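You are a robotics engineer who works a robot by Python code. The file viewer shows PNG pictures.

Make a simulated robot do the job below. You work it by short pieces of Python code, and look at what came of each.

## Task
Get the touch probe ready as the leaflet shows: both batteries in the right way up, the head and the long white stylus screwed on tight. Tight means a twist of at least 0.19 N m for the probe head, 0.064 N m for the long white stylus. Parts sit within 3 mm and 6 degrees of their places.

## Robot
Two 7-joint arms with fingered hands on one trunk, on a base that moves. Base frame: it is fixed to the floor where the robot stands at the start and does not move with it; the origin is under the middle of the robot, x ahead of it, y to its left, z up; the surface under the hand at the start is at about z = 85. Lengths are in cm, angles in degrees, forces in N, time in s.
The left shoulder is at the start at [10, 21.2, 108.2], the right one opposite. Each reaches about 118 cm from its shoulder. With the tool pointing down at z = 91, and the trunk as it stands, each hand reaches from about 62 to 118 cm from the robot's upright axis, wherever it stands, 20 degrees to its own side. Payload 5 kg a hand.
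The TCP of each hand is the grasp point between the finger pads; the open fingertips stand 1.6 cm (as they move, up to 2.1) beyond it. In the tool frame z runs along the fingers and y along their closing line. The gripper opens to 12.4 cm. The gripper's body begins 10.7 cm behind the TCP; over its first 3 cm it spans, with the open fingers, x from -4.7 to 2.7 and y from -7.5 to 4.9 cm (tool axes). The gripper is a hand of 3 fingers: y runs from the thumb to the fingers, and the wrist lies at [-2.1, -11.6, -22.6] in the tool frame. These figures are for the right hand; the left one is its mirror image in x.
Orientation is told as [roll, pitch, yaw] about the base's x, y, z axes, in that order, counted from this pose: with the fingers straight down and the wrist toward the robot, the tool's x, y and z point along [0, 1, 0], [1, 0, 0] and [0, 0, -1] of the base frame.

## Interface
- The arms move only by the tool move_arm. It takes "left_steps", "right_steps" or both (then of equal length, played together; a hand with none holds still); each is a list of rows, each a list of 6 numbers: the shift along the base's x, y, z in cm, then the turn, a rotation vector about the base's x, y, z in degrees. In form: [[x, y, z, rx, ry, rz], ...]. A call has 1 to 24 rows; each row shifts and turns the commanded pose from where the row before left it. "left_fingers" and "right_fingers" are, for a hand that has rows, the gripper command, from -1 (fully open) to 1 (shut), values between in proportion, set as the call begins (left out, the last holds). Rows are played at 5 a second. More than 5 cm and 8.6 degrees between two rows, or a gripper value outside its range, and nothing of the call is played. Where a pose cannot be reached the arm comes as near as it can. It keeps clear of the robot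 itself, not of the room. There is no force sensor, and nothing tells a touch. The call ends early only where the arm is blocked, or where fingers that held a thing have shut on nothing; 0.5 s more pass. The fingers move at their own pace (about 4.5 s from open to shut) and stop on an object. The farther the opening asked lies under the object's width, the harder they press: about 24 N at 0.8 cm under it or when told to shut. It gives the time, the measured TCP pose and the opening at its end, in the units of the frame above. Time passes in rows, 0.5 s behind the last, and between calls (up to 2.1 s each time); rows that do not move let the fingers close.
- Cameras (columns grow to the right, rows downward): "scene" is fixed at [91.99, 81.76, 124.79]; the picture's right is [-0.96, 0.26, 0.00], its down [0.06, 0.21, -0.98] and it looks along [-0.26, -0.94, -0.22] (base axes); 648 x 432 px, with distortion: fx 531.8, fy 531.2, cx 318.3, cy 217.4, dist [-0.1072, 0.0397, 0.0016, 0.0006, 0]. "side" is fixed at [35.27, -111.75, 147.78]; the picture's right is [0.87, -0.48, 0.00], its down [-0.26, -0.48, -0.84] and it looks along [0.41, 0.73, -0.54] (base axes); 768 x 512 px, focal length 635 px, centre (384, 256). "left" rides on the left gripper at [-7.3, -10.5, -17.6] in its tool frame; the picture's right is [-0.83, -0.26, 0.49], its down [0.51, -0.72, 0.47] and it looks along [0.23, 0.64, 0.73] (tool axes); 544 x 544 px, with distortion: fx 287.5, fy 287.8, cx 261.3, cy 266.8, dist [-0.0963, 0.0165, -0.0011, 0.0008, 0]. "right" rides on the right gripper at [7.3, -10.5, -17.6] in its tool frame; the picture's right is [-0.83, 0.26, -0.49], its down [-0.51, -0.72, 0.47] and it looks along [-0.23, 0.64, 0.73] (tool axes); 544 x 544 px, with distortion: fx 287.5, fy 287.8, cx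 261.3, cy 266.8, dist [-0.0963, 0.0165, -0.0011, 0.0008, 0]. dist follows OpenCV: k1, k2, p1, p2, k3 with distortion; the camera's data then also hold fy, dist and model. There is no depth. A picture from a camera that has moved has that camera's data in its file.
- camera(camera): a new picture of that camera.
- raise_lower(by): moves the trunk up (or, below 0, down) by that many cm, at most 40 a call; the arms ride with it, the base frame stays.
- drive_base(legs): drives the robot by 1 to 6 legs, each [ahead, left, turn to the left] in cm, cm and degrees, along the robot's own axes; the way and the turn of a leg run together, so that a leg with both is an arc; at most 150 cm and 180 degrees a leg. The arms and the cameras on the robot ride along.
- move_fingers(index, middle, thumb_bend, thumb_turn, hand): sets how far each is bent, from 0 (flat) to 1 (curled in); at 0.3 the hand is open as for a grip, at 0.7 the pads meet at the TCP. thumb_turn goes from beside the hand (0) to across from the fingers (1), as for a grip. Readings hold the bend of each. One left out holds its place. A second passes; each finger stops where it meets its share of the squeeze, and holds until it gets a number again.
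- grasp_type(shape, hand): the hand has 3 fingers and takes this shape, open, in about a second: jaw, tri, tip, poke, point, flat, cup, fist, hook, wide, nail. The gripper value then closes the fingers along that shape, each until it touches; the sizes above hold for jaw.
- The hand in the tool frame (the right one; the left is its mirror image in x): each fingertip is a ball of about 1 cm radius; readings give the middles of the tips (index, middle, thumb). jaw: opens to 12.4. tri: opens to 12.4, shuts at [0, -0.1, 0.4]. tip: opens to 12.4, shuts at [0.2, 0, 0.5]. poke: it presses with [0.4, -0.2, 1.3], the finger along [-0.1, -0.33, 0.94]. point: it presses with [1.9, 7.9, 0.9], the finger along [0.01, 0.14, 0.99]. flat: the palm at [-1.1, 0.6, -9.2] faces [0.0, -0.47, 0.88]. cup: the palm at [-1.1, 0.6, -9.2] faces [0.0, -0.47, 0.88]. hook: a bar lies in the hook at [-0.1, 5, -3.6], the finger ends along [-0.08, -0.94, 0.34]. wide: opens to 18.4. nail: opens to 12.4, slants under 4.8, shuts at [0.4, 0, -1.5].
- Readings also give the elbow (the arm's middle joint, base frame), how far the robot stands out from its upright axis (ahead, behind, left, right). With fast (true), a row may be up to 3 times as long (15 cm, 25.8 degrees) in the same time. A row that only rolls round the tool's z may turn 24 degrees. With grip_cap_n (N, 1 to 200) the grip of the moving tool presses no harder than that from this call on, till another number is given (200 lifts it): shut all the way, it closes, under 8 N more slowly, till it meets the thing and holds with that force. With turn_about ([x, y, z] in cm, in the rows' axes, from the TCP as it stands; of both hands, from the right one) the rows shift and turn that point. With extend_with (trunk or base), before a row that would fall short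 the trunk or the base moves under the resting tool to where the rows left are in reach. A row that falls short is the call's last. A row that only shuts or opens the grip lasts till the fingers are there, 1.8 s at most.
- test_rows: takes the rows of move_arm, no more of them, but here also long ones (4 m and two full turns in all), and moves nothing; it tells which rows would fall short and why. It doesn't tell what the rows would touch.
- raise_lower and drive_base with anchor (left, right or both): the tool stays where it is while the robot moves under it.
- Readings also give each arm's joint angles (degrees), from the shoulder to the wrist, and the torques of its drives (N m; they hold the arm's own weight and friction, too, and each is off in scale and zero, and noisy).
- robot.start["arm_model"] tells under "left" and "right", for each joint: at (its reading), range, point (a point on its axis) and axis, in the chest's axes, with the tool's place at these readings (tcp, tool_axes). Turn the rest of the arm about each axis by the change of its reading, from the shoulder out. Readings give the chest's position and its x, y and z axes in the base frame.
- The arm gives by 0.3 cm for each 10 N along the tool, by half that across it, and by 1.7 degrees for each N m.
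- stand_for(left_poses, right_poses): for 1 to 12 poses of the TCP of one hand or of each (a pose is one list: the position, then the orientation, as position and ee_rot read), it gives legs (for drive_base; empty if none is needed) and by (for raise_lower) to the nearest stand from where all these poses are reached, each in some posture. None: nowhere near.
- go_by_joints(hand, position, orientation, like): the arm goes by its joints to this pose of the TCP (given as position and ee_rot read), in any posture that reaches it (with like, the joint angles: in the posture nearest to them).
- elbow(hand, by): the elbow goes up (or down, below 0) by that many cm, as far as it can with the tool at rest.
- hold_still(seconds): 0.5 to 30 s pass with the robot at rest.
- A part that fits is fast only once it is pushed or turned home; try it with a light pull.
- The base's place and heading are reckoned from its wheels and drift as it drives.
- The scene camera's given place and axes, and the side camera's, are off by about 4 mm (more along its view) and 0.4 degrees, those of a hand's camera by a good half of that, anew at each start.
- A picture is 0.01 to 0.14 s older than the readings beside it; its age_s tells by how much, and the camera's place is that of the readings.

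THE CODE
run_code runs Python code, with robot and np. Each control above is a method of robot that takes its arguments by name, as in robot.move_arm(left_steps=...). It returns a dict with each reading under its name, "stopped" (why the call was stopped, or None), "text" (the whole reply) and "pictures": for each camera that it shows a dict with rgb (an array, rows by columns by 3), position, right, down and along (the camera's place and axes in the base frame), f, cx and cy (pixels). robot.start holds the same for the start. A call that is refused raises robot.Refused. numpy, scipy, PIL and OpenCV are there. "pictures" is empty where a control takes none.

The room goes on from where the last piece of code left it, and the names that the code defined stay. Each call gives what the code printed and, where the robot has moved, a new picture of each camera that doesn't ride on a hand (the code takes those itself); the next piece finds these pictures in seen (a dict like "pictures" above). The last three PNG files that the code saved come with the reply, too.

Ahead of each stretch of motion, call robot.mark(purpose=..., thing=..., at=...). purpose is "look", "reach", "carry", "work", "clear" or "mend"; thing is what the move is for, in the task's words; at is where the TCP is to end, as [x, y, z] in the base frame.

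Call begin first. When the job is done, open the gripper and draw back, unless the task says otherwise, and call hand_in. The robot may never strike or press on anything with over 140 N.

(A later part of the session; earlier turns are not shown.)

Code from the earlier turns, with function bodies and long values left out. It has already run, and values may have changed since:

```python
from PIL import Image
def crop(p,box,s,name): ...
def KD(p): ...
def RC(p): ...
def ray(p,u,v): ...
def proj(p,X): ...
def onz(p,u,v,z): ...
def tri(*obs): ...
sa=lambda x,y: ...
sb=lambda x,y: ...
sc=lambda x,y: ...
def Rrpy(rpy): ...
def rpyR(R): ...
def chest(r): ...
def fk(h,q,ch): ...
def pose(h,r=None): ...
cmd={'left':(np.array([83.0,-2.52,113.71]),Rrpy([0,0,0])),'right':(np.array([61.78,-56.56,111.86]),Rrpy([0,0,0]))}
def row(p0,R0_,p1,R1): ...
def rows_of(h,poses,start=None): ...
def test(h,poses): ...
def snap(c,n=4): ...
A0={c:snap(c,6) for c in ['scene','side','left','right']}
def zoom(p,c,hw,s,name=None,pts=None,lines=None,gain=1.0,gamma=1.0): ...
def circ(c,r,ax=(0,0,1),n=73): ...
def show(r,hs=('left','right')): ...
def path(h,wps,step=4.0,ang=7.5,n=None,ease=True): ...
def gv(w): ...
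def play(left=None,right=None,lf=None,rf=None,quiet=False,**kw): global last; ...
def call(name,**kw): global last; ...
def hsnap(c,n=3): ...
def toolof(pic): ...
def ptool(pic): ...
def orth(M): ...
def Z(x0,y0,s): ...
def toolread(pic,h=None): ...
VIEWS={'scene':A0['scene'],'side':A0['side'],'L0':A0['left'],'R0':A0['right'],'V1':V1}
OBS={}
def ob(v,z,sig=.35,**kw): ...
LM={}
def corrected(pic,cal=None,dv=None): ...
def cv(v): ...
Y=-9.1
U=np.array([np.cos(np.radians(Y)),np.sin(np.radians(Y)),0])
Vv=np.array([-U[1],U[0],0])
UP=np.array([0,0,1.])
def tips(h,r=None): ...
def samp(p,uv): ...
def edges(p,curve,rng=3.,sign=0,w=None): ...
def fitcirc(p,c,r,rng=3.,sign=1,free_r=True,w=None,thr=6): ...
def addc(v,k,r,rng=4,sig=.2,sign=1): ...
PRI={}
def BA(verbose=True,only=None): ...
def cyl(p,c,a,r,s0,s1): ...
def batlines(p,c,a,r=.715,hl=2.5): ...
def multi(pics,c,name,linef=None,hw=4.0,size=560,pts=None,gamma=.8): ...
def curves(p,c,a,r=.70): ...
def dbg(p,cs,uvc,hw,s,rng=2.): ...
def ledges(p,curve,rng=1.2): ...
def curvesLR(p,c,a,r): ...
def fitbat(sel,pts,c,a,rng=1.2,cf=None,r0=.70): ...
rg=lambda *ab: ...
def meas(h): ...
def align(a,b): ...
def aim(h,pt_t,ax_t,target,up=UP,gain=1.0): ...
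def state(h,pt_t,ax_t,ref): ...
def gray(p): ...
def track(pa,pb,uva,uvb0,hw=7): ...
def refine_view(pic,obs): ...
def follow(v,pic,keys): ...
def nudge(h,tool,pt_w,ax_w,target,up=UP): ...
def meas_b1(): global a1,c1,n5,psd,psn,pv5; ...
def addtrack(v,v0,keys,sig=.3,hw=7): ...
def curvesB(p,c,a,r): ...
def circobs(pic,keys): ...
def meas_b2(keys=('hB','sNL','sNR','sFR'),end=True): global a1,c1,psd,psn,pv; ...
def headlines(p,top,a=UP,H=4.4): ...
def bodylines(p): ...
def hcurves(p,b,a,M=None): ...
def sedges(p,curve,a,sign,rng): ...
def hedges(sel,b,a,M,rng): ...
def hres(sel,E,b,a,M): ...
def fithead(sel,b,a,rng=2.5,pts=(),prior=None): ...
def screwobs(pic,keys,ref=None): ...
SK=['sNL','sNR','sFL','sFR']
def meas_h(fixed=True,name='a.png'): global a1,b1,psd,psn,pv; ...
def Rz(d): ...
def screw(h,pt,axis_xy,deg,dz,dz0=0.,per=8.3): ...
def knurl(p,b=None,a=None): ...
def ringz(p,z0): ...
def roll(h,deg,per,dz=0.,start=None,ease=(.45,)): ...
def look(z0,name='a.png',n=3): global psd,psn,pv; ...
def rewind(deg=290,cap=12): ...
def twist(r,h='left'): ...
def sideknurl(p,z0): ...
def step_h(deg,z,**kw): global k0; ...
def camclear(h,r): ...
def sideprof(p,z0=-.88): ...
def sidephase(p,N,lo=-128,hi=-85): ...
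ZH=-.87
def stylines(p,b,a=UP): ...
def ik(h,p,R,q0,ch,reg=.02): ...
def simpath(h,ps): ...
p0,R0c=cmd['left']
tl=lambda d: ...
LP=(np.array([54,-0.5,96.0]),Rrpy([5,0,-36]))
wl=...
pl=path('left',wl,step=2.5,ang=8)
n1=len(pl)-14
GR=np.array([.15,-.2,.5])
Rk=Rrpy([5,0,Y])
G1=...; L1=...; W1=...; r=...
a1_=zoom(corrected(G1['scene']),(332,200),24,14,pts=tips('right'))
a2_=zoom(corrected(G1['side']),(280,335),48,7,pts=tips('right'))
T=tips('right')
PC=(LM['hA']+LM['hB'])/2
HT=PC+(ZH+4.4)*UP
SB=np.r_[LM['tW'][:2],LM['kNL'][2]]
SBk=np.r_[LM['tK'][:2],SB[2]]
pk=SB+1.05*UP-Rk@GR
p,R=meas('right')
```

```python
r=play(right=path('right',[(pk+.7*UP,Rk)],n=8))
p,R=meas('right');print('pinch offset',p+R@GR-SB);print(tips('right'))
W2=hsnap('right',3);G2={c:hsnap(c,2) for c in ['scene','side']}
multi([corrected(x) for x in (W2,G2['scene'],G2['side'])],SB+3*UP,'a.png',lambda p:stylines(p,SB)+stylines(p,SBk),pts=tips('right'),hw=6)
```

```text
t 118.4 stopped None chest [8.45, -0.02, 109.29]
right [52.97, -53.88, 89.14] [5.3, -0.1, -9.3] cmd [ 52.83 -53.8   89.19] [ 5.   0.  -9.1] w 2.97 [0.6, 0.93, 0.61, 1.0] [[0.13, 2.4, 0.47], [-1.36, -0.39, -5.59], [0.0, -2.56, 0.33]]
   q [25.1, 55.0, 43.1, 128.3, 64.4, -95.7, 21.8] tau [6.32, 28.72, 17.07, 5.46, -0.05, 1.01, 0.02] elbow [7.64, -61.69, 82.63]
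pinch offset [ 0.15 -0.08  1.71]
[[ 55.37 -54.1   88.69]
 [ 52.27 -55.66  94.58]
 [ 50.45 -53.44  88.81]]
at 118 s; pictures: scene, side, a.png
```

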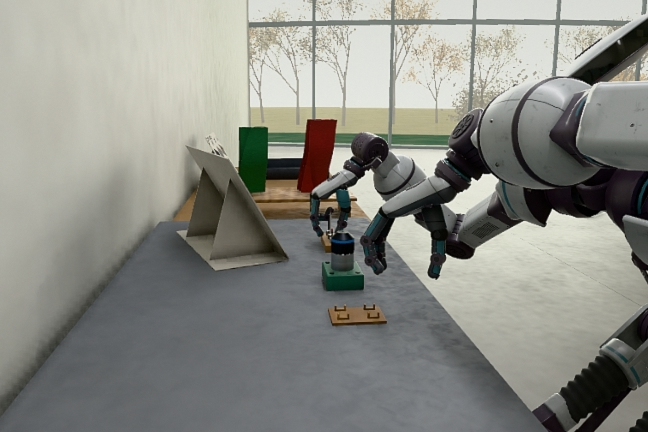

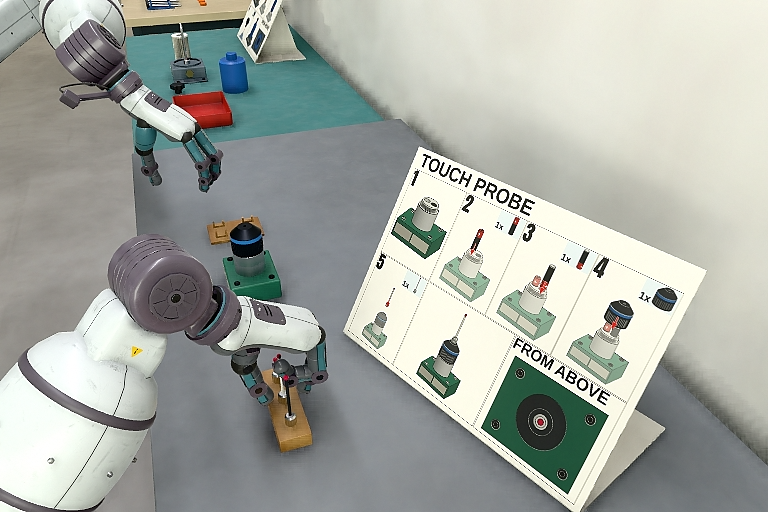

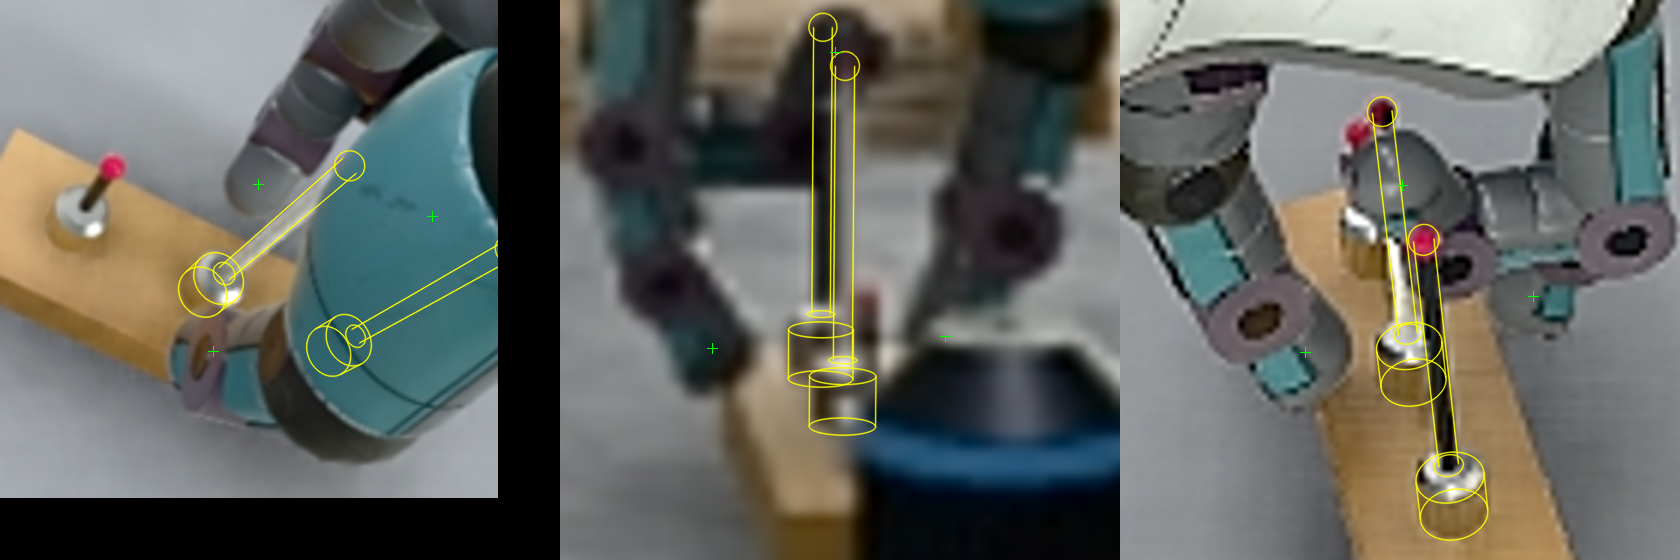

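```python
def ruby(p,X,rad=None):
    uv=proj(p,X)[0];d=(X-p['position'])@RC(p)[2];rad=rad or .3*p['f']/d+2.5
    for it in range(4):
        yy,xx=np.mgrid[-rad:rad+.01:.25,-rad:rad+.01:.25];c=samp(p,np.stack([uv[0]+xx,uv[1]+yy],-1))
        w=(c[...,0]-c[...,1])-1.3*np.maximum(c[...,1]-c[...,2],0);w=np.maximum(w-.3*w.max(),0)*(xx**2+yy**2<rad**2)
        uv=uv+[(w*xx).sum()/w.sum(),(w*yy).sum()/w.sum()]
    return uv,float(w.max())
print(ruby(cv('W1'),LM['tS']),OBS[('W1','tS')],ruby(cv('W1'),LM['tW']),OBS[('W1','tW')])
def view_block(W):
    q=corrected(W);obs=[(LM['tS'],ruby(q,LM['tS'])[0],.25)]
    for k in ['kFL','kNL']:
        uv,e=track(cv('W1'),W,proj(cv('W1'),LM[k])[0],proj(q,LM[k])[0],4);obs.append((LM[k],uv,.5))
    return refine_view(W,obs)
pw=view_block(W2);p,R=pw['tool'];off=p+R@GR-SB;print(off)
print('head knurl',sidephase(corrected(G2['side']),44,-130,-88))
p0,R0c=cmd['right'];q=p0-off+1.0*UP
r=play(right=path('right',[(q,R0c)],n=3))
p,R=meas('right');print('pinch offset',p+R@GR-SB)
r=play(right=[cmd['right']],rf=1,grip_cap_n=6)
W3=hsnap('right',3);G3={c:hsnap(c,2) for c in ['scene','side']};pw=view_block(W3)
p,R=pw['tool'];print('pinch offset',p+R@GR-SB);print(tips('right')-SB)
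multi([pw]+[corrected(x) for x in (G3['scene'],G3['side'])],SB+3*UP,'a.png',lambda p:stylines(p,SB),pts=tips('right'),hw=6)
multi([pw]+[corrected(x) for x in (G3['scene'],G3['side'])],SB+1*UP,'b.png',None,hw=3.2,gamma=.6)
```

```text
(array([190.47, 337.11]), 118.40924072265625) (array([190.44, 337.06]), 0.25) (array([244.41, 341.9 ]), 119.6006851196289) (array([244.19, 341.81]), 0.25)
dv [ 0.03  0.06  0.01  0.    0.   -0.  ] res 1.1797726652174545
[ 0.18 -0.02  1.72]
head knurl (-0.14, 0.27)
t 119.2 stopped None chest [8.45, -0.01, 109.28]
right [52.62, -53.74, 88.41] [5.2, -0.1, -9.2] cmd [ 52.65 -53.78  88.46] [ 5.   0.  -9.1] w 2.97 [0.6, 0.93, 0.61, 1.0] [[0.13, 2.4, 0.47], [-1.36, -0.39, -5.59], [0.0, -2.56, 0.33]]
   q [24.4, 54.1, 43.3, 128.7, 63.8, -95.4, 21.4] tau [6.37, 27.64, 18.24, 6.67, -0.07, 1.09, 0.02] elbow [7.04, -61.43, 82.08]
pinch offset [-0.18  0.04  0.98]
t 120.7 stopped None chest [8.46, -0.0, 109.29]
right [52.66, -53.74, 88.44] [5.2, -0.2, -9.2] cmd [ 52.65 -53.78  88.46] [ 5.   0.  -9.1] w 1.62 [0.63, 0.96, 0.65, 1.0] [[0.22, 1.77, 0.51], [-1.25, -0.42, -6.18], [0.07, -1.85, 0.21]]
   q [24.4, 54.1, 43.3, 128.7, 63.8, -95.4, 21.4] tau [6.5, 28.54, 17.79, 4.65, 0.21, 0.55, 0.15] elbow [7.04, -61.43, 82.08]
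dv [ 0.09  0.02  0.03  0.01 -0.   -0.01] res 1.7720049748491968
pinch offset [-0.06  0.07  1.03]
[[ 1.79 -0.18  1.01]
 [-0.73 -1.87  7.53]
 [-1.81  0.22  1.28]]
at 121 s; pictures: scene, side, a.png, b.png
```

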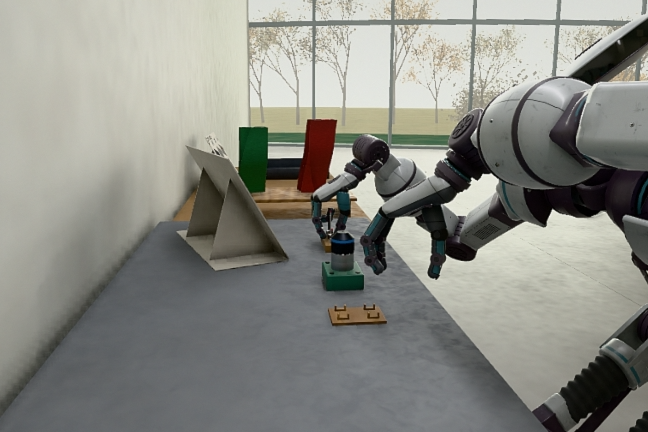

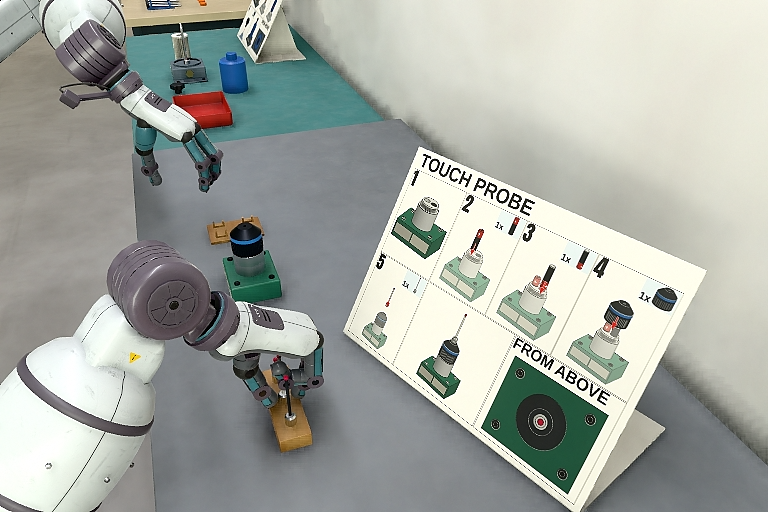

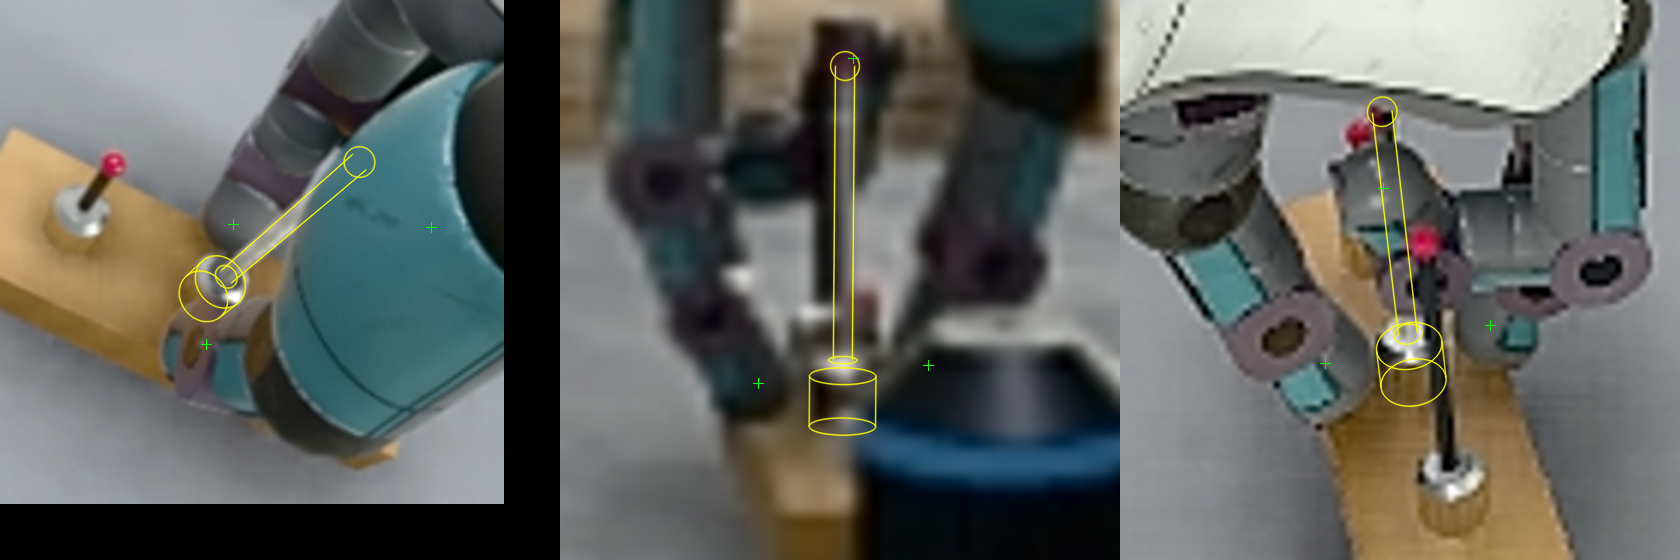

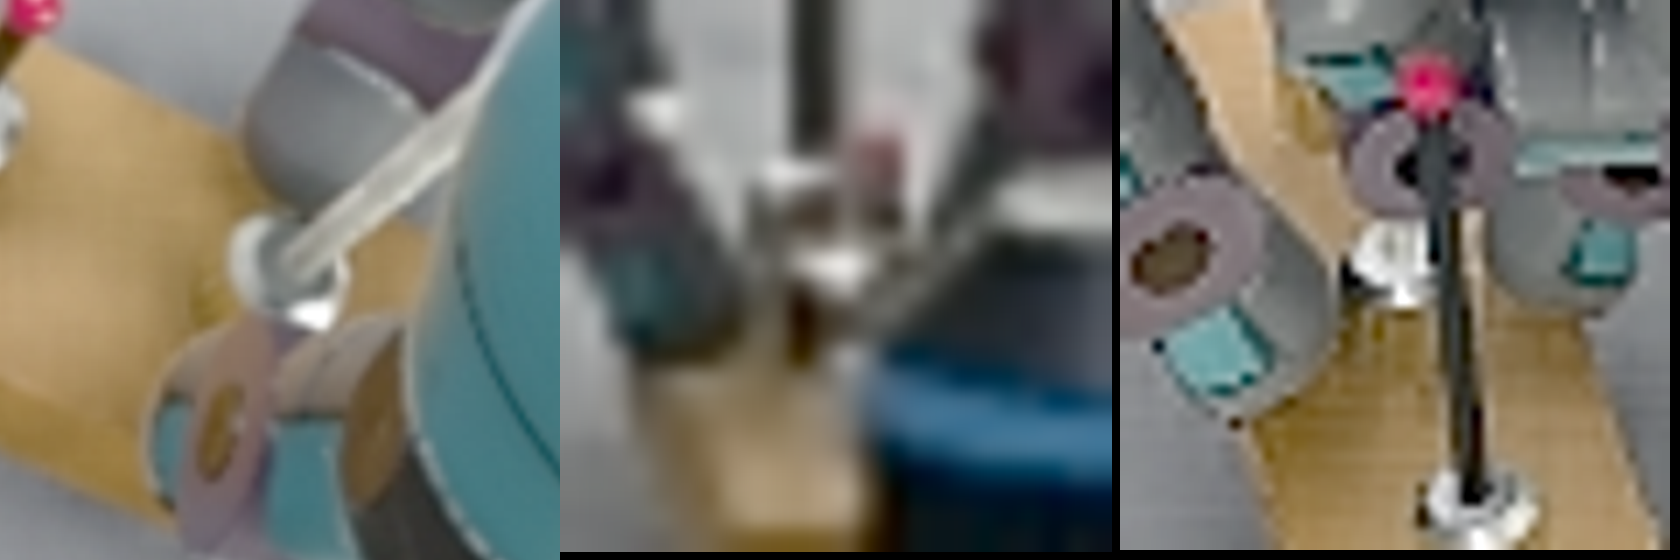

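```python
G3={c:hsnap(c,3) for c in ['scene','side']};W3=hsnap('right',3)
for k in ['tK','tS']: print(k,[ruby(corrected(x),LM[k])[0] for x in (A0['side'],G1['side'],G2['side'],G3['side'])])
ims=[zoom(corrected(x),(284,408),(36,48),10,gamma=.7) for x in (G2['side'],G3['side'])]
Image.fromarray(np.hstack(ims)).save('a.png')
```

```text
tK [array([285.34, 377.21]), array([285.39, 377.3 ]), array([285.41, 377.3 ]), array([285.44, 377.41])]
tS [array([276.55, 357.46]), array([276.4, 357.6]), array([275.14, 358.34]), array([274.87, 358.75])]
at 121 s; pictures: a.png
```

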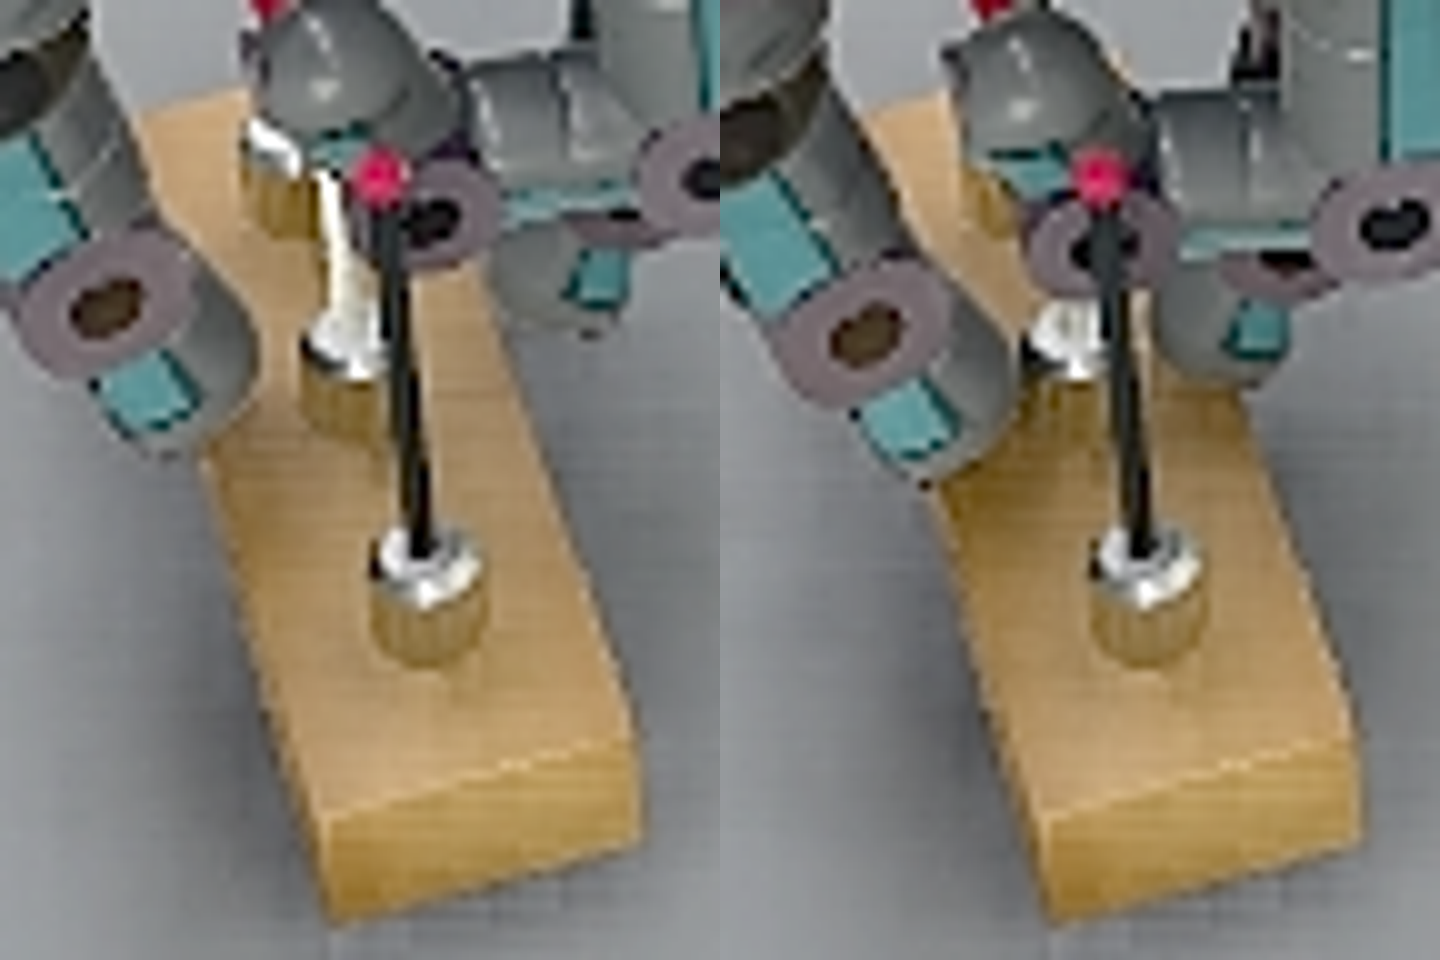

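```python
p0,R0c=cmd['right']
r=play(right=[(p0+.14*UP,R0c)]*3,rf=1,grip_cap_n=7)
def look_block():
    global pw,G3
    W3=hsnap('right',3);G3={c:hsnap(c,2) for c in ['scene','side']};pw=view_block(W3)
    p,R=pw['tool'];print('pinch offset',p+R@GR-SB);print(tips('right')-SB);print('tK',ruby(corrected(G3['side']),LM['tK'])[0])
    multi([pw]+[corrected(x) for x in (G3['scene'],G3['side'])],SB+3.5*UP,'a.png',lambda p:stylines(p,SB),pts=tips('right'),hw=6)
    multi([pw]+[corrected(x) for x in (G3['scene'],G3['side'])],SB+1*UP,'b.png',None,hw=3.2,gamma=.6)
look_block()
```

```text
t 121.8 stopped None chest [8.46, -0.02, 109.28]
right [52.7, -53.74, 88.63] [5.2, -0.1, -9.1] cmd [ 52.65 -53.78  88.6 ] [ 5.   0.  -9.1] w 1.3 [0.66, 1.0, 0.66, 1.0] [[0.35, 1.46, 0.46], [-1.35, -0.37, -7.09], [0.13, -1.49, 0.34]]
   q [24.5, 54.2, 43.4, 128.7, 63.9, -95.5, 21.4] tau [5.56, 28.23, 18.74, 5.8, 0.27, 0.95, 0.05] elbow [7.3, -61.51, 82.39]
dv [ 0.    0.   -0.    0.   -0.01 -0.  ] res 0.5359200391266086
pinch offset [-0.12  0.04  1.18]
[[ 1.54 -0.01  1.25]
 [-0.65 -2.06  8.62]
 [-1.41  0.23  1.35]]
tK [285.38 377.27]
at 122 s; pictures: scene, side, a.png, b.png
```

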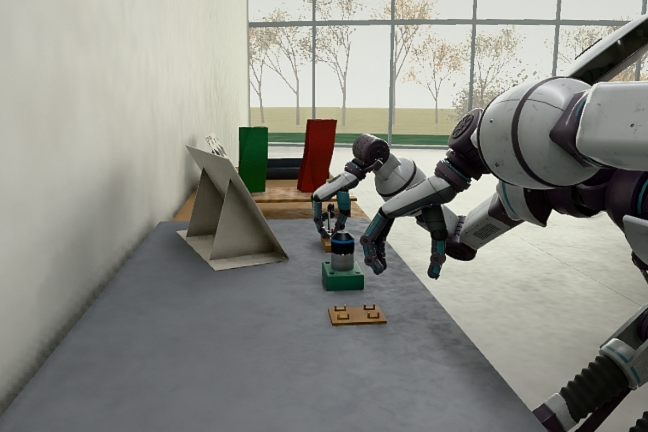

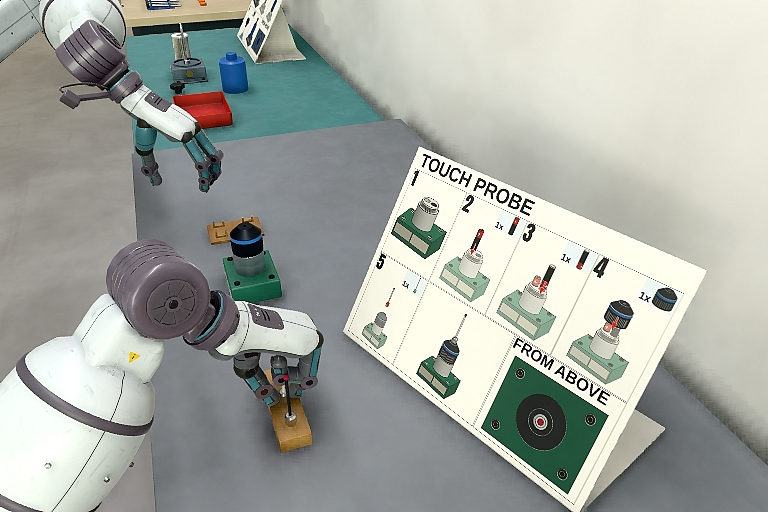

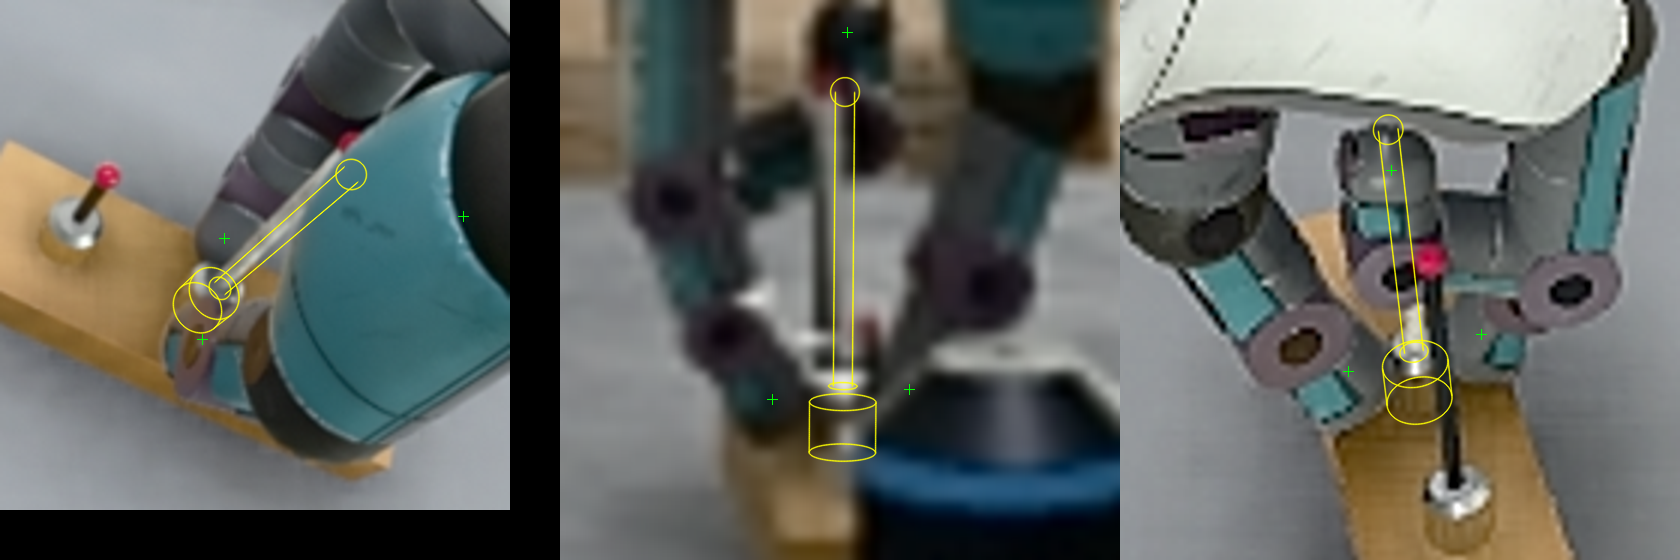

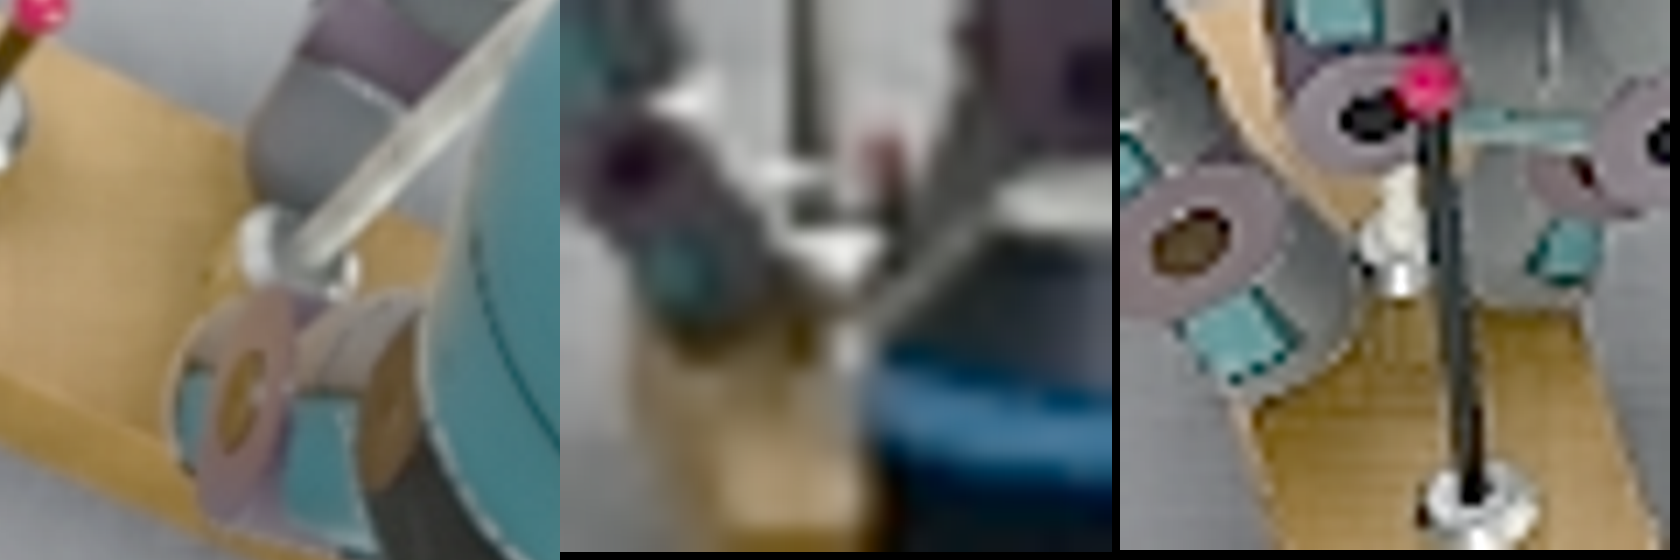

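```python
robot.mark(purpose='carry',thing='long white stylus',at=list(map(float,HT+1.7*UP)))
pw_old=pw
p0,R0c=cmd['right']
r=play(right=[(p0+z*UP,R0c) for z in (.07,.15,.25)])
look_block()
uvh=proj(pw_old,SB+1.6*UP)[0]
Image.fromarray(np.hstack([zoom(p,uvh+[15,-15],40,10) for p in (pw_old,pw)])).save('b.png')
print(track(pw_old,pw,uvh,uvh,6)[0]-uvh)
```

```text
t 122.8 stopped None chest [8.45, -0.01, 109.29]
right [52.66, -53.74, 88.88] [5.2, -0.1, -9.1] cmd [ 52.65 -53.78  88.85] [ 5.   0.  -9.1] w 1.36 [0.66, 1.0, 0.66, 1.0] [[0.35, 1.46, 0.46], [-1.35, -0.37, -7.09], [0.13, -1.49, 0.34]]
   q [24.6, 54.3, 43.5, 128.7, 64.1, -95.7, 21.6] tau [5.81, 28.78, 17.68, 3.86, 0.21, 0.97, 0.17] elbow [7.35, -61.32, 82.06]
dv [-0.01  0.03 -0.02 -0.   -0.01 -0.  ] res 0.7485664506089051
pinch offset [-0.17  0.07  1.4 ]
[[ 1.5  -0.01  1.5 ]
 [-0.69 -2.06  8.87]
 [-1.45  0.23  1.6 ]]
tK [285.32 377.26]
[-0.05 -0.55]
at 123 s; pictures: scene, side, a.png, b.png
```

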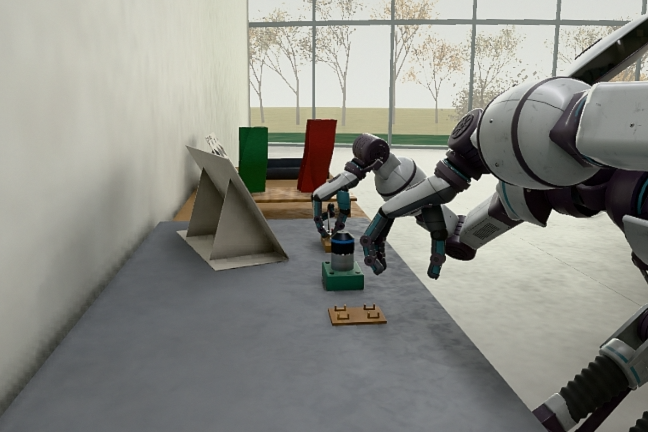

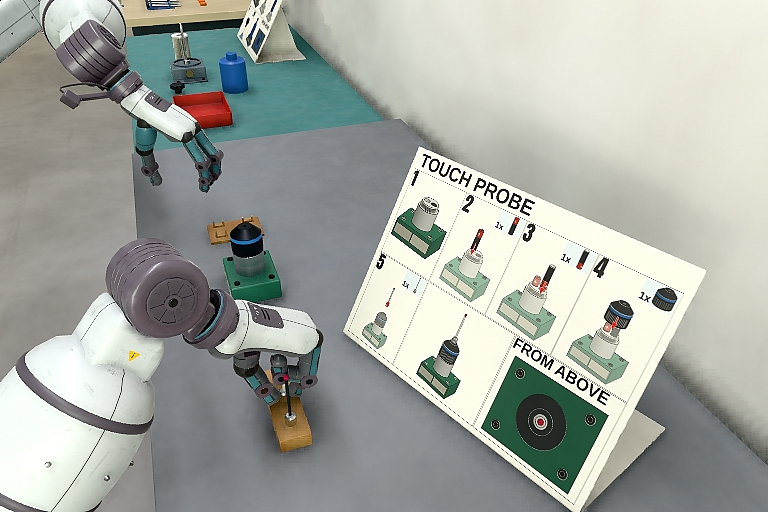

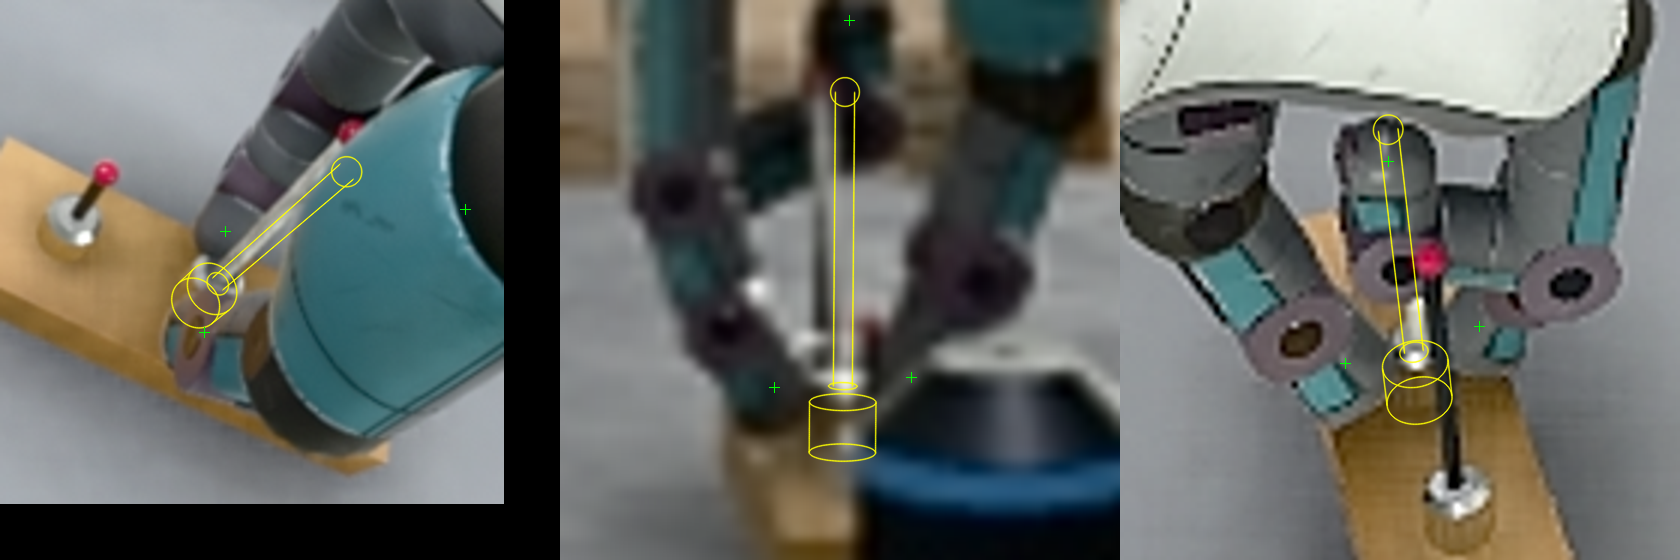

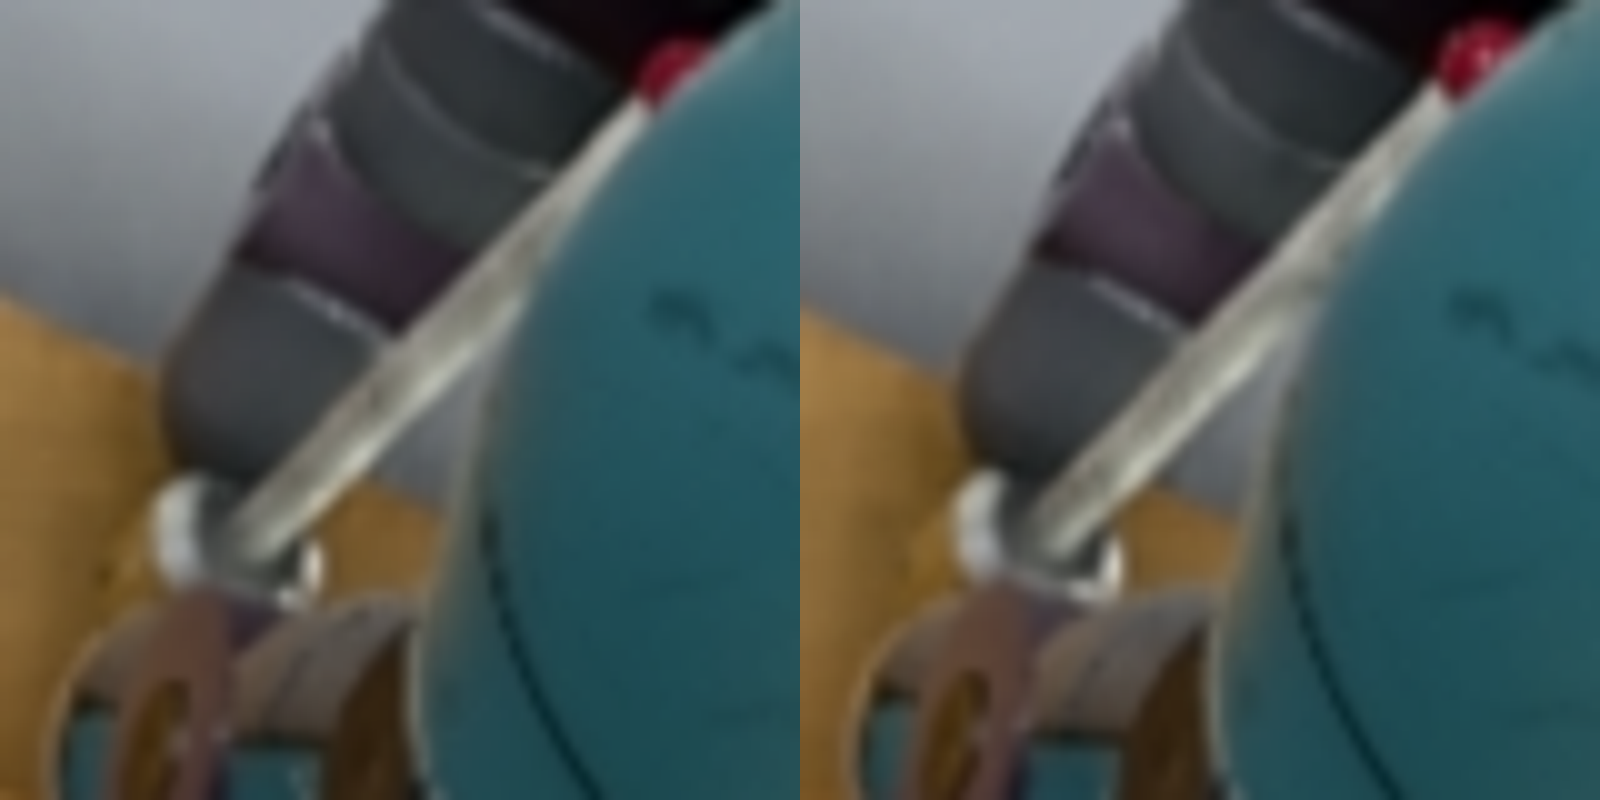

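```python
p0,R0c=cmd['right']
pre=[(p0+8*UP,R0c),(HT+5*UP-10*Vv,Rrpy([5,0,10])),(HT+3*UP,Rrpy([5,-4,20]))]
test('right',pre+[(HT+1.5*UP,Rrpy([5,-4,y])) for y in range(20,-150,-10)])
test('right',pre+[(HT+1.5*UP,Rrpy([5,-4,y])) for y in range(20,300,20)])
simpath('right',path('right',pre,n=5)+[(HT+1.5*UP,Rrpy([5,-4,y])) for y in list(range(20,-100,-20))+list(range(-60,200,20))])
```

```text
right right hand would fall short: row 17, 18, 19, 20 (row 17: joint 2, 7 at its end (1 is at the shoulder); short by 0.1 cm and 5.0 degrees; another posture of the arm reaches the last pose; with extend_with the robot looks for a place from which the rows are in reach)
right fingertips at the last pose, as now bent (base frame): [[57.4, -25.4, 97.9], [57.8, -22.1, 105.1], [59.6, -23.3, 97.8]]
right right hand would fall short: row 16, 17 (row 16: joint 6, 7 at its end (1 is at the shoulder); short by 0.2 cm and 17.0 degrees; another posture of the arm reaches the last pose; with extend_with the robot looks for a place from which the rows are in reach)
right fingertips at the last pose, as now bent (base frame): [[59.0, -25.6, 97.9], [56.4, -23.7, 105.1], [58.3, -22.6, 97.8]]
[ 52.7 -53.8  94.6] [ 28.  60.  45. 128.  69. -99.  25.] e 0.0 cam (-1.3, 10.6) [ 43. -46. 113.] wrist [ 41. -56. 117.] elb [ 10. -64.  86.]
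[ 53.4 -50.4  99.3] [ 33.  67.  42. 127.  77. -98.  26.] e 0.0 cam (-1.6, 10.6) [ 43. -44. 117.] wrist [ 42. -54. 122.] elb [ 12. -66.  91.]
[ 55.9 -38.9 101.5] [ 31.  85.  33. 131.  87. -80.  36.] e 0.0 cam (-4.6, 9.7) [ 45. -34. 120.] wrist [ 45. -44. 124.] elb [ 13. -69. 106.]
[ 57.7 -28.8 101.1] [ 20. 101.  34. 134.  90. -60.  41.] e 0.0 cam (-6.3, 8.7) [ 45. -26. 119.] wrist [ 47. -36. 123.] elb [ 16. -68. 118.]
[ 58.4 -24.1  99.7] [ 15. 107.  36. 136.  87. -52.  44.] e 0.0 cam (-6.8, 8.2) [ 45. -23. 117.] wrist [ 47. -32. 121.] elb [ 19. -66. 122.]
[ 58.4 -24.1  98.2] [ 13. 107.  35. 137.  85. -51.  45.] e 0.0 cam (-7.0, 8.1) [ 45. -23. 116.] wrist [ 47. -32. 120.] elb [ 19. -66. 122.]
[ 58.4 -24.1  98.2] [ 13. 112.  36. 141.  73. -60.  75.] e 0.0 cam (-9.7, 4.5) [ 47. -18. 116.] wrist [ 45. -28. 120.] elb [ 21. -65. 125.]
[ 58.4 -24.1  98.2] [ 11. 121.  38. 142.  71. -71. 101.] e 0.0 cam (-10.6, 1.2) [ 49. -15. 116.] wrist [ 45. -24. 120.] elb [ 24. -61. 131.]
[ 58.4 -24.1  98.2] [  8. 131.  40. 141.  76. -80. 123.] e 0.0 cam (-9.7, 4.5) [ 53. -12. 116.] wrist [ 46. -19. 120.] elb [ 28. -56. 136.]
[ 58.4 -24.1  98.2] [  6. 139.  41. 137.  87. -87. 140.] e 0.0 cam (-7.9, 7.3) [ 58. -11. 116.] wrist [ 48. -15. 120.] elb [ 31. -51. 139.]
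[ 58.4 -24.1  98.2] [  4. 146.  41. 131.  99. -92. 155.] e 0.0 cam (-5.7, 9.1) [ 62. -12. 116.] wrist [ 52. -12. 120.] elb [ 34. -46. 141.]
[ 58.4 -24.1  98.2] [  7. 140.  41. 137.  87. -87. 140.] e 0.0 cam (-7.9, 7.2) [ 58. -11. 116.] wrist [ 48. -15. 120.] elb [ 31. -50. 140.]
[ 58.4 -24.1  98.2] [ 10. 132.  39. 141.  77. -79. 123.] e 0.0 cam (-9.8, 4.4) [ 53. -12. 116.] wrist [ 46. -19. 120.] elb [ 28. -55. 137.]
[ 58.4 -24.1  98.2] [ 12. 122.  36. 142.  71. -69. 102.] e 0.0 cam (-10.7, 0.9) [ 49. -15. 116.] wrist [ 45. -23. 120.] elb [ 24. -61. 132.]
[ 58.4 -24.1  98.2] [ 14. 113.  34. 141.  73. -59.  76.] e 0.0 cam (-9.8, 4.4) [ 47. -18. 116.] wrist [ 45. -28. 120.] elb [ 21. -64. 126.]
[ 58.4 -24.1  98.2] [ 13. 107.  35. 137.  85. -51.  45.] e 0.0 cam (-7.0, 8.1) [ 45. -23. 116.] wrist [ 47. -32. 120.] elb [ 19. -66. 122.]
[ 58.4 -24.1  98.2] [  8. 105.  39. 131. 104. -47.  12.] e 0.0 cam (-3.0, 10.3) [ 46. -27. 116.] wrist [ 51. -36. 120.] elb [ 19. -67. 120.]
[ 58.4 -24.1  98.2] [ -0. 107.  46. 124. 123. -51. -20.] e 0.0 cam (1.1, 10.6) [ 48. -31. 116.] wrist [ 55. -37. 120.] elb [ 22. -66. 120.]
[ 58.4 -24.1  98.2] [ -8. 111.  51. 117. 137. -60. -45.] e 0.0 cam (4.7, 9.6) [ 51. -35. 116.] wrist [ 60. -38. 120.] elb [ 25. -65. 120.]
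[ 58.4 -24.1  98.2] [-14. 116.  56. 111. 145. -71. -65.] e 0.0 cam (7.4, 7.8) [ 55. -37. 116.] wrist [ 65. -36. 120.] elb [ 29. -63. 121.]
[ 58.4 -24.1  98.2] [-18. 121.  59. 107. 148. -82. -81.] e 0.0 cam (8.9, 5.9) [ 59. -37. 116.] wrist [ 68. -33. 120.] elb [ 34. -60. 122.]
[ 58.4 -24.1  98.2] [-21. 127.  61. 104. 148. -93. -95.] e 0.0 cam (9.4, 5.1) [ 64. -36. 116.] wrist [ 71. -29. 120.] elb [ 37. -58. 123.]
[ 58.4 -24.1  98.2] [ -23.  131.   63.  103.  145. -103. -109.] e 0.0 cam (9.1, 5.7) [ 67. -34. 116.] wrist [ 72. -25. 120.] elb [ 40. -55. 124.]
[ 58.4 -24.1  98.2] [ -24.  135.   65.  104.  140. -110. -122.] e 0.0 cam (8.0, 7.1) [ 70. -30. 116.] wrist [ 72. -20. 120.] elb [ 42. -53. 124.]
at 123 s; pictures: scene, side
```

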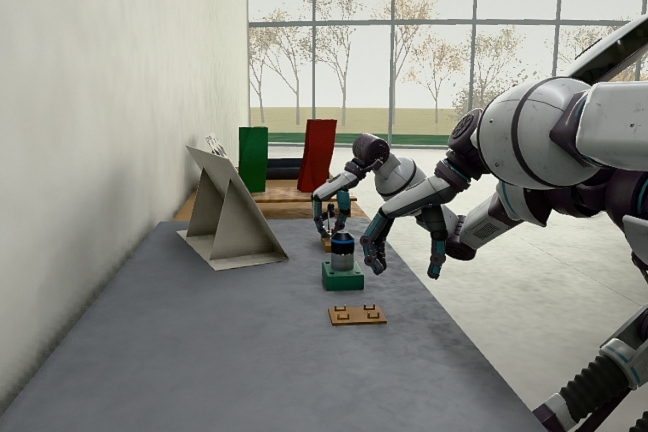

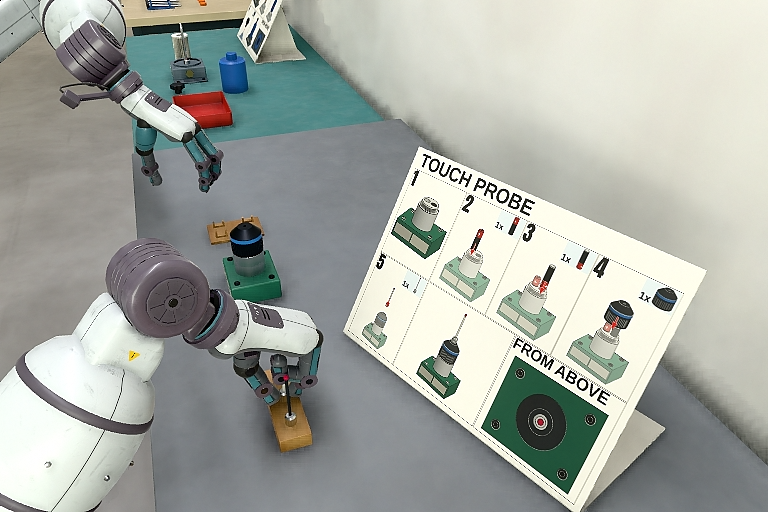

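```python
st=np.array([.12,-.05,1.55]);sat=np.array([.087,.075,-1]);sat/=np.linalg.norm(sat)
Rs=Rrpy([5,-4.3,40]);print(Rs@sat)
ph=HT+1.4*UP-Rs@st
ps=[(p0+z*UP,R0c) for z in (.35,1.1)]
old=cmd['right'];cmd['right']=ps[-1]
ps+=path('right',[(p0+6*UP+.2*Vv,R0c),(p0+11*UP+7*Vv,Rrpy([5,-1,2])),(ph+1.6*UP-5*Vv,Rrpy([5,-4,33])),(ph,Rs)],step=2.4,ang=6);cmd['right']=old
print(len(ps));t=test('right',ps)
def look_s(n=3):
    global Wp,Lp,Gp
    Wp=hsnap('right',n);Lp=hsnap('left',n);Gp={c:hsnap(c,2) for c in ['scene','side']}
if 'every row is in reach' in t:
    r=play(right=ps);look_s();show(r,['left'])
    p,R=meas('right');b=p+R@st;a=R@sat
    multi([corrected(x) for x in (Wp,Lp,Gp['scene'],Gp['side'])],b+2.5*UP,'a.png',lambda p:stylines(p,b,a)+[circ(HT,.2),circ(HT,1.2)],hw=6,size=700,gamma=.7)
    _=zoom(corrected(Wp),(272,272),272,2,'b.png',pts=np.array([LM[k] for k in SK]))
```

```text
[-0. -0.  1.]
21
right every row is in reach
right fingertips at the last pose, as now bent (base frame): [[59.5, -23.1, 99.3], [59.1, -26.3, 106.6], [57.3, -25.2, 99.3]]
t 127.5 stopped None chest [8.44, -0.01, 109.32]
right [58.51, -24.25, 99.81] [5.1, -4.4, 40.2] cmd [ 58.53 -24.34  99.66] [ 5.  -4.3 40. ] w 1.3 [0.66, 1.0, 0.66, 1.0] [[0.35, 1.46, 0.46], [-1.35, -0.37, -7.09], [0.17, -1.44, 0.23]]
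   q [22.2, 111.7, 23.0, 130.0, 111.6, -40.6, 6.8] tau [11.48, 23.02, 21.74, -8.72, 0.28, 1.01, 0.19] elbow [17.53, -65.12, 125.6]
t 127.5 stopped None chest [8.44, -0.01, 109.32]
left [54.06, -0.42, 95.81] [5.2, 0.1, -35.6] cmd [54.  -0.5 96. ] [  5.   0. -36.] w 7.69 [0.45, 0.46, 0.45, 1.0] [[-1.32, 4.73, 0.45], [1.15, 4.71, 0.47], [0.06, -4.8, 0.43]]
   q [150.6, 41.8, -98.0, 139.0, 71.9, -69.3, 66.7] tau [31.53, -3.25, 13.73, -6.94, -1.14, 0.55, 0.1] elbow [45.09, 50.26, 123.25]
b.png origin 0 0 scale 2
at 127 s; pictures: scene, side, a.png, b.png
```

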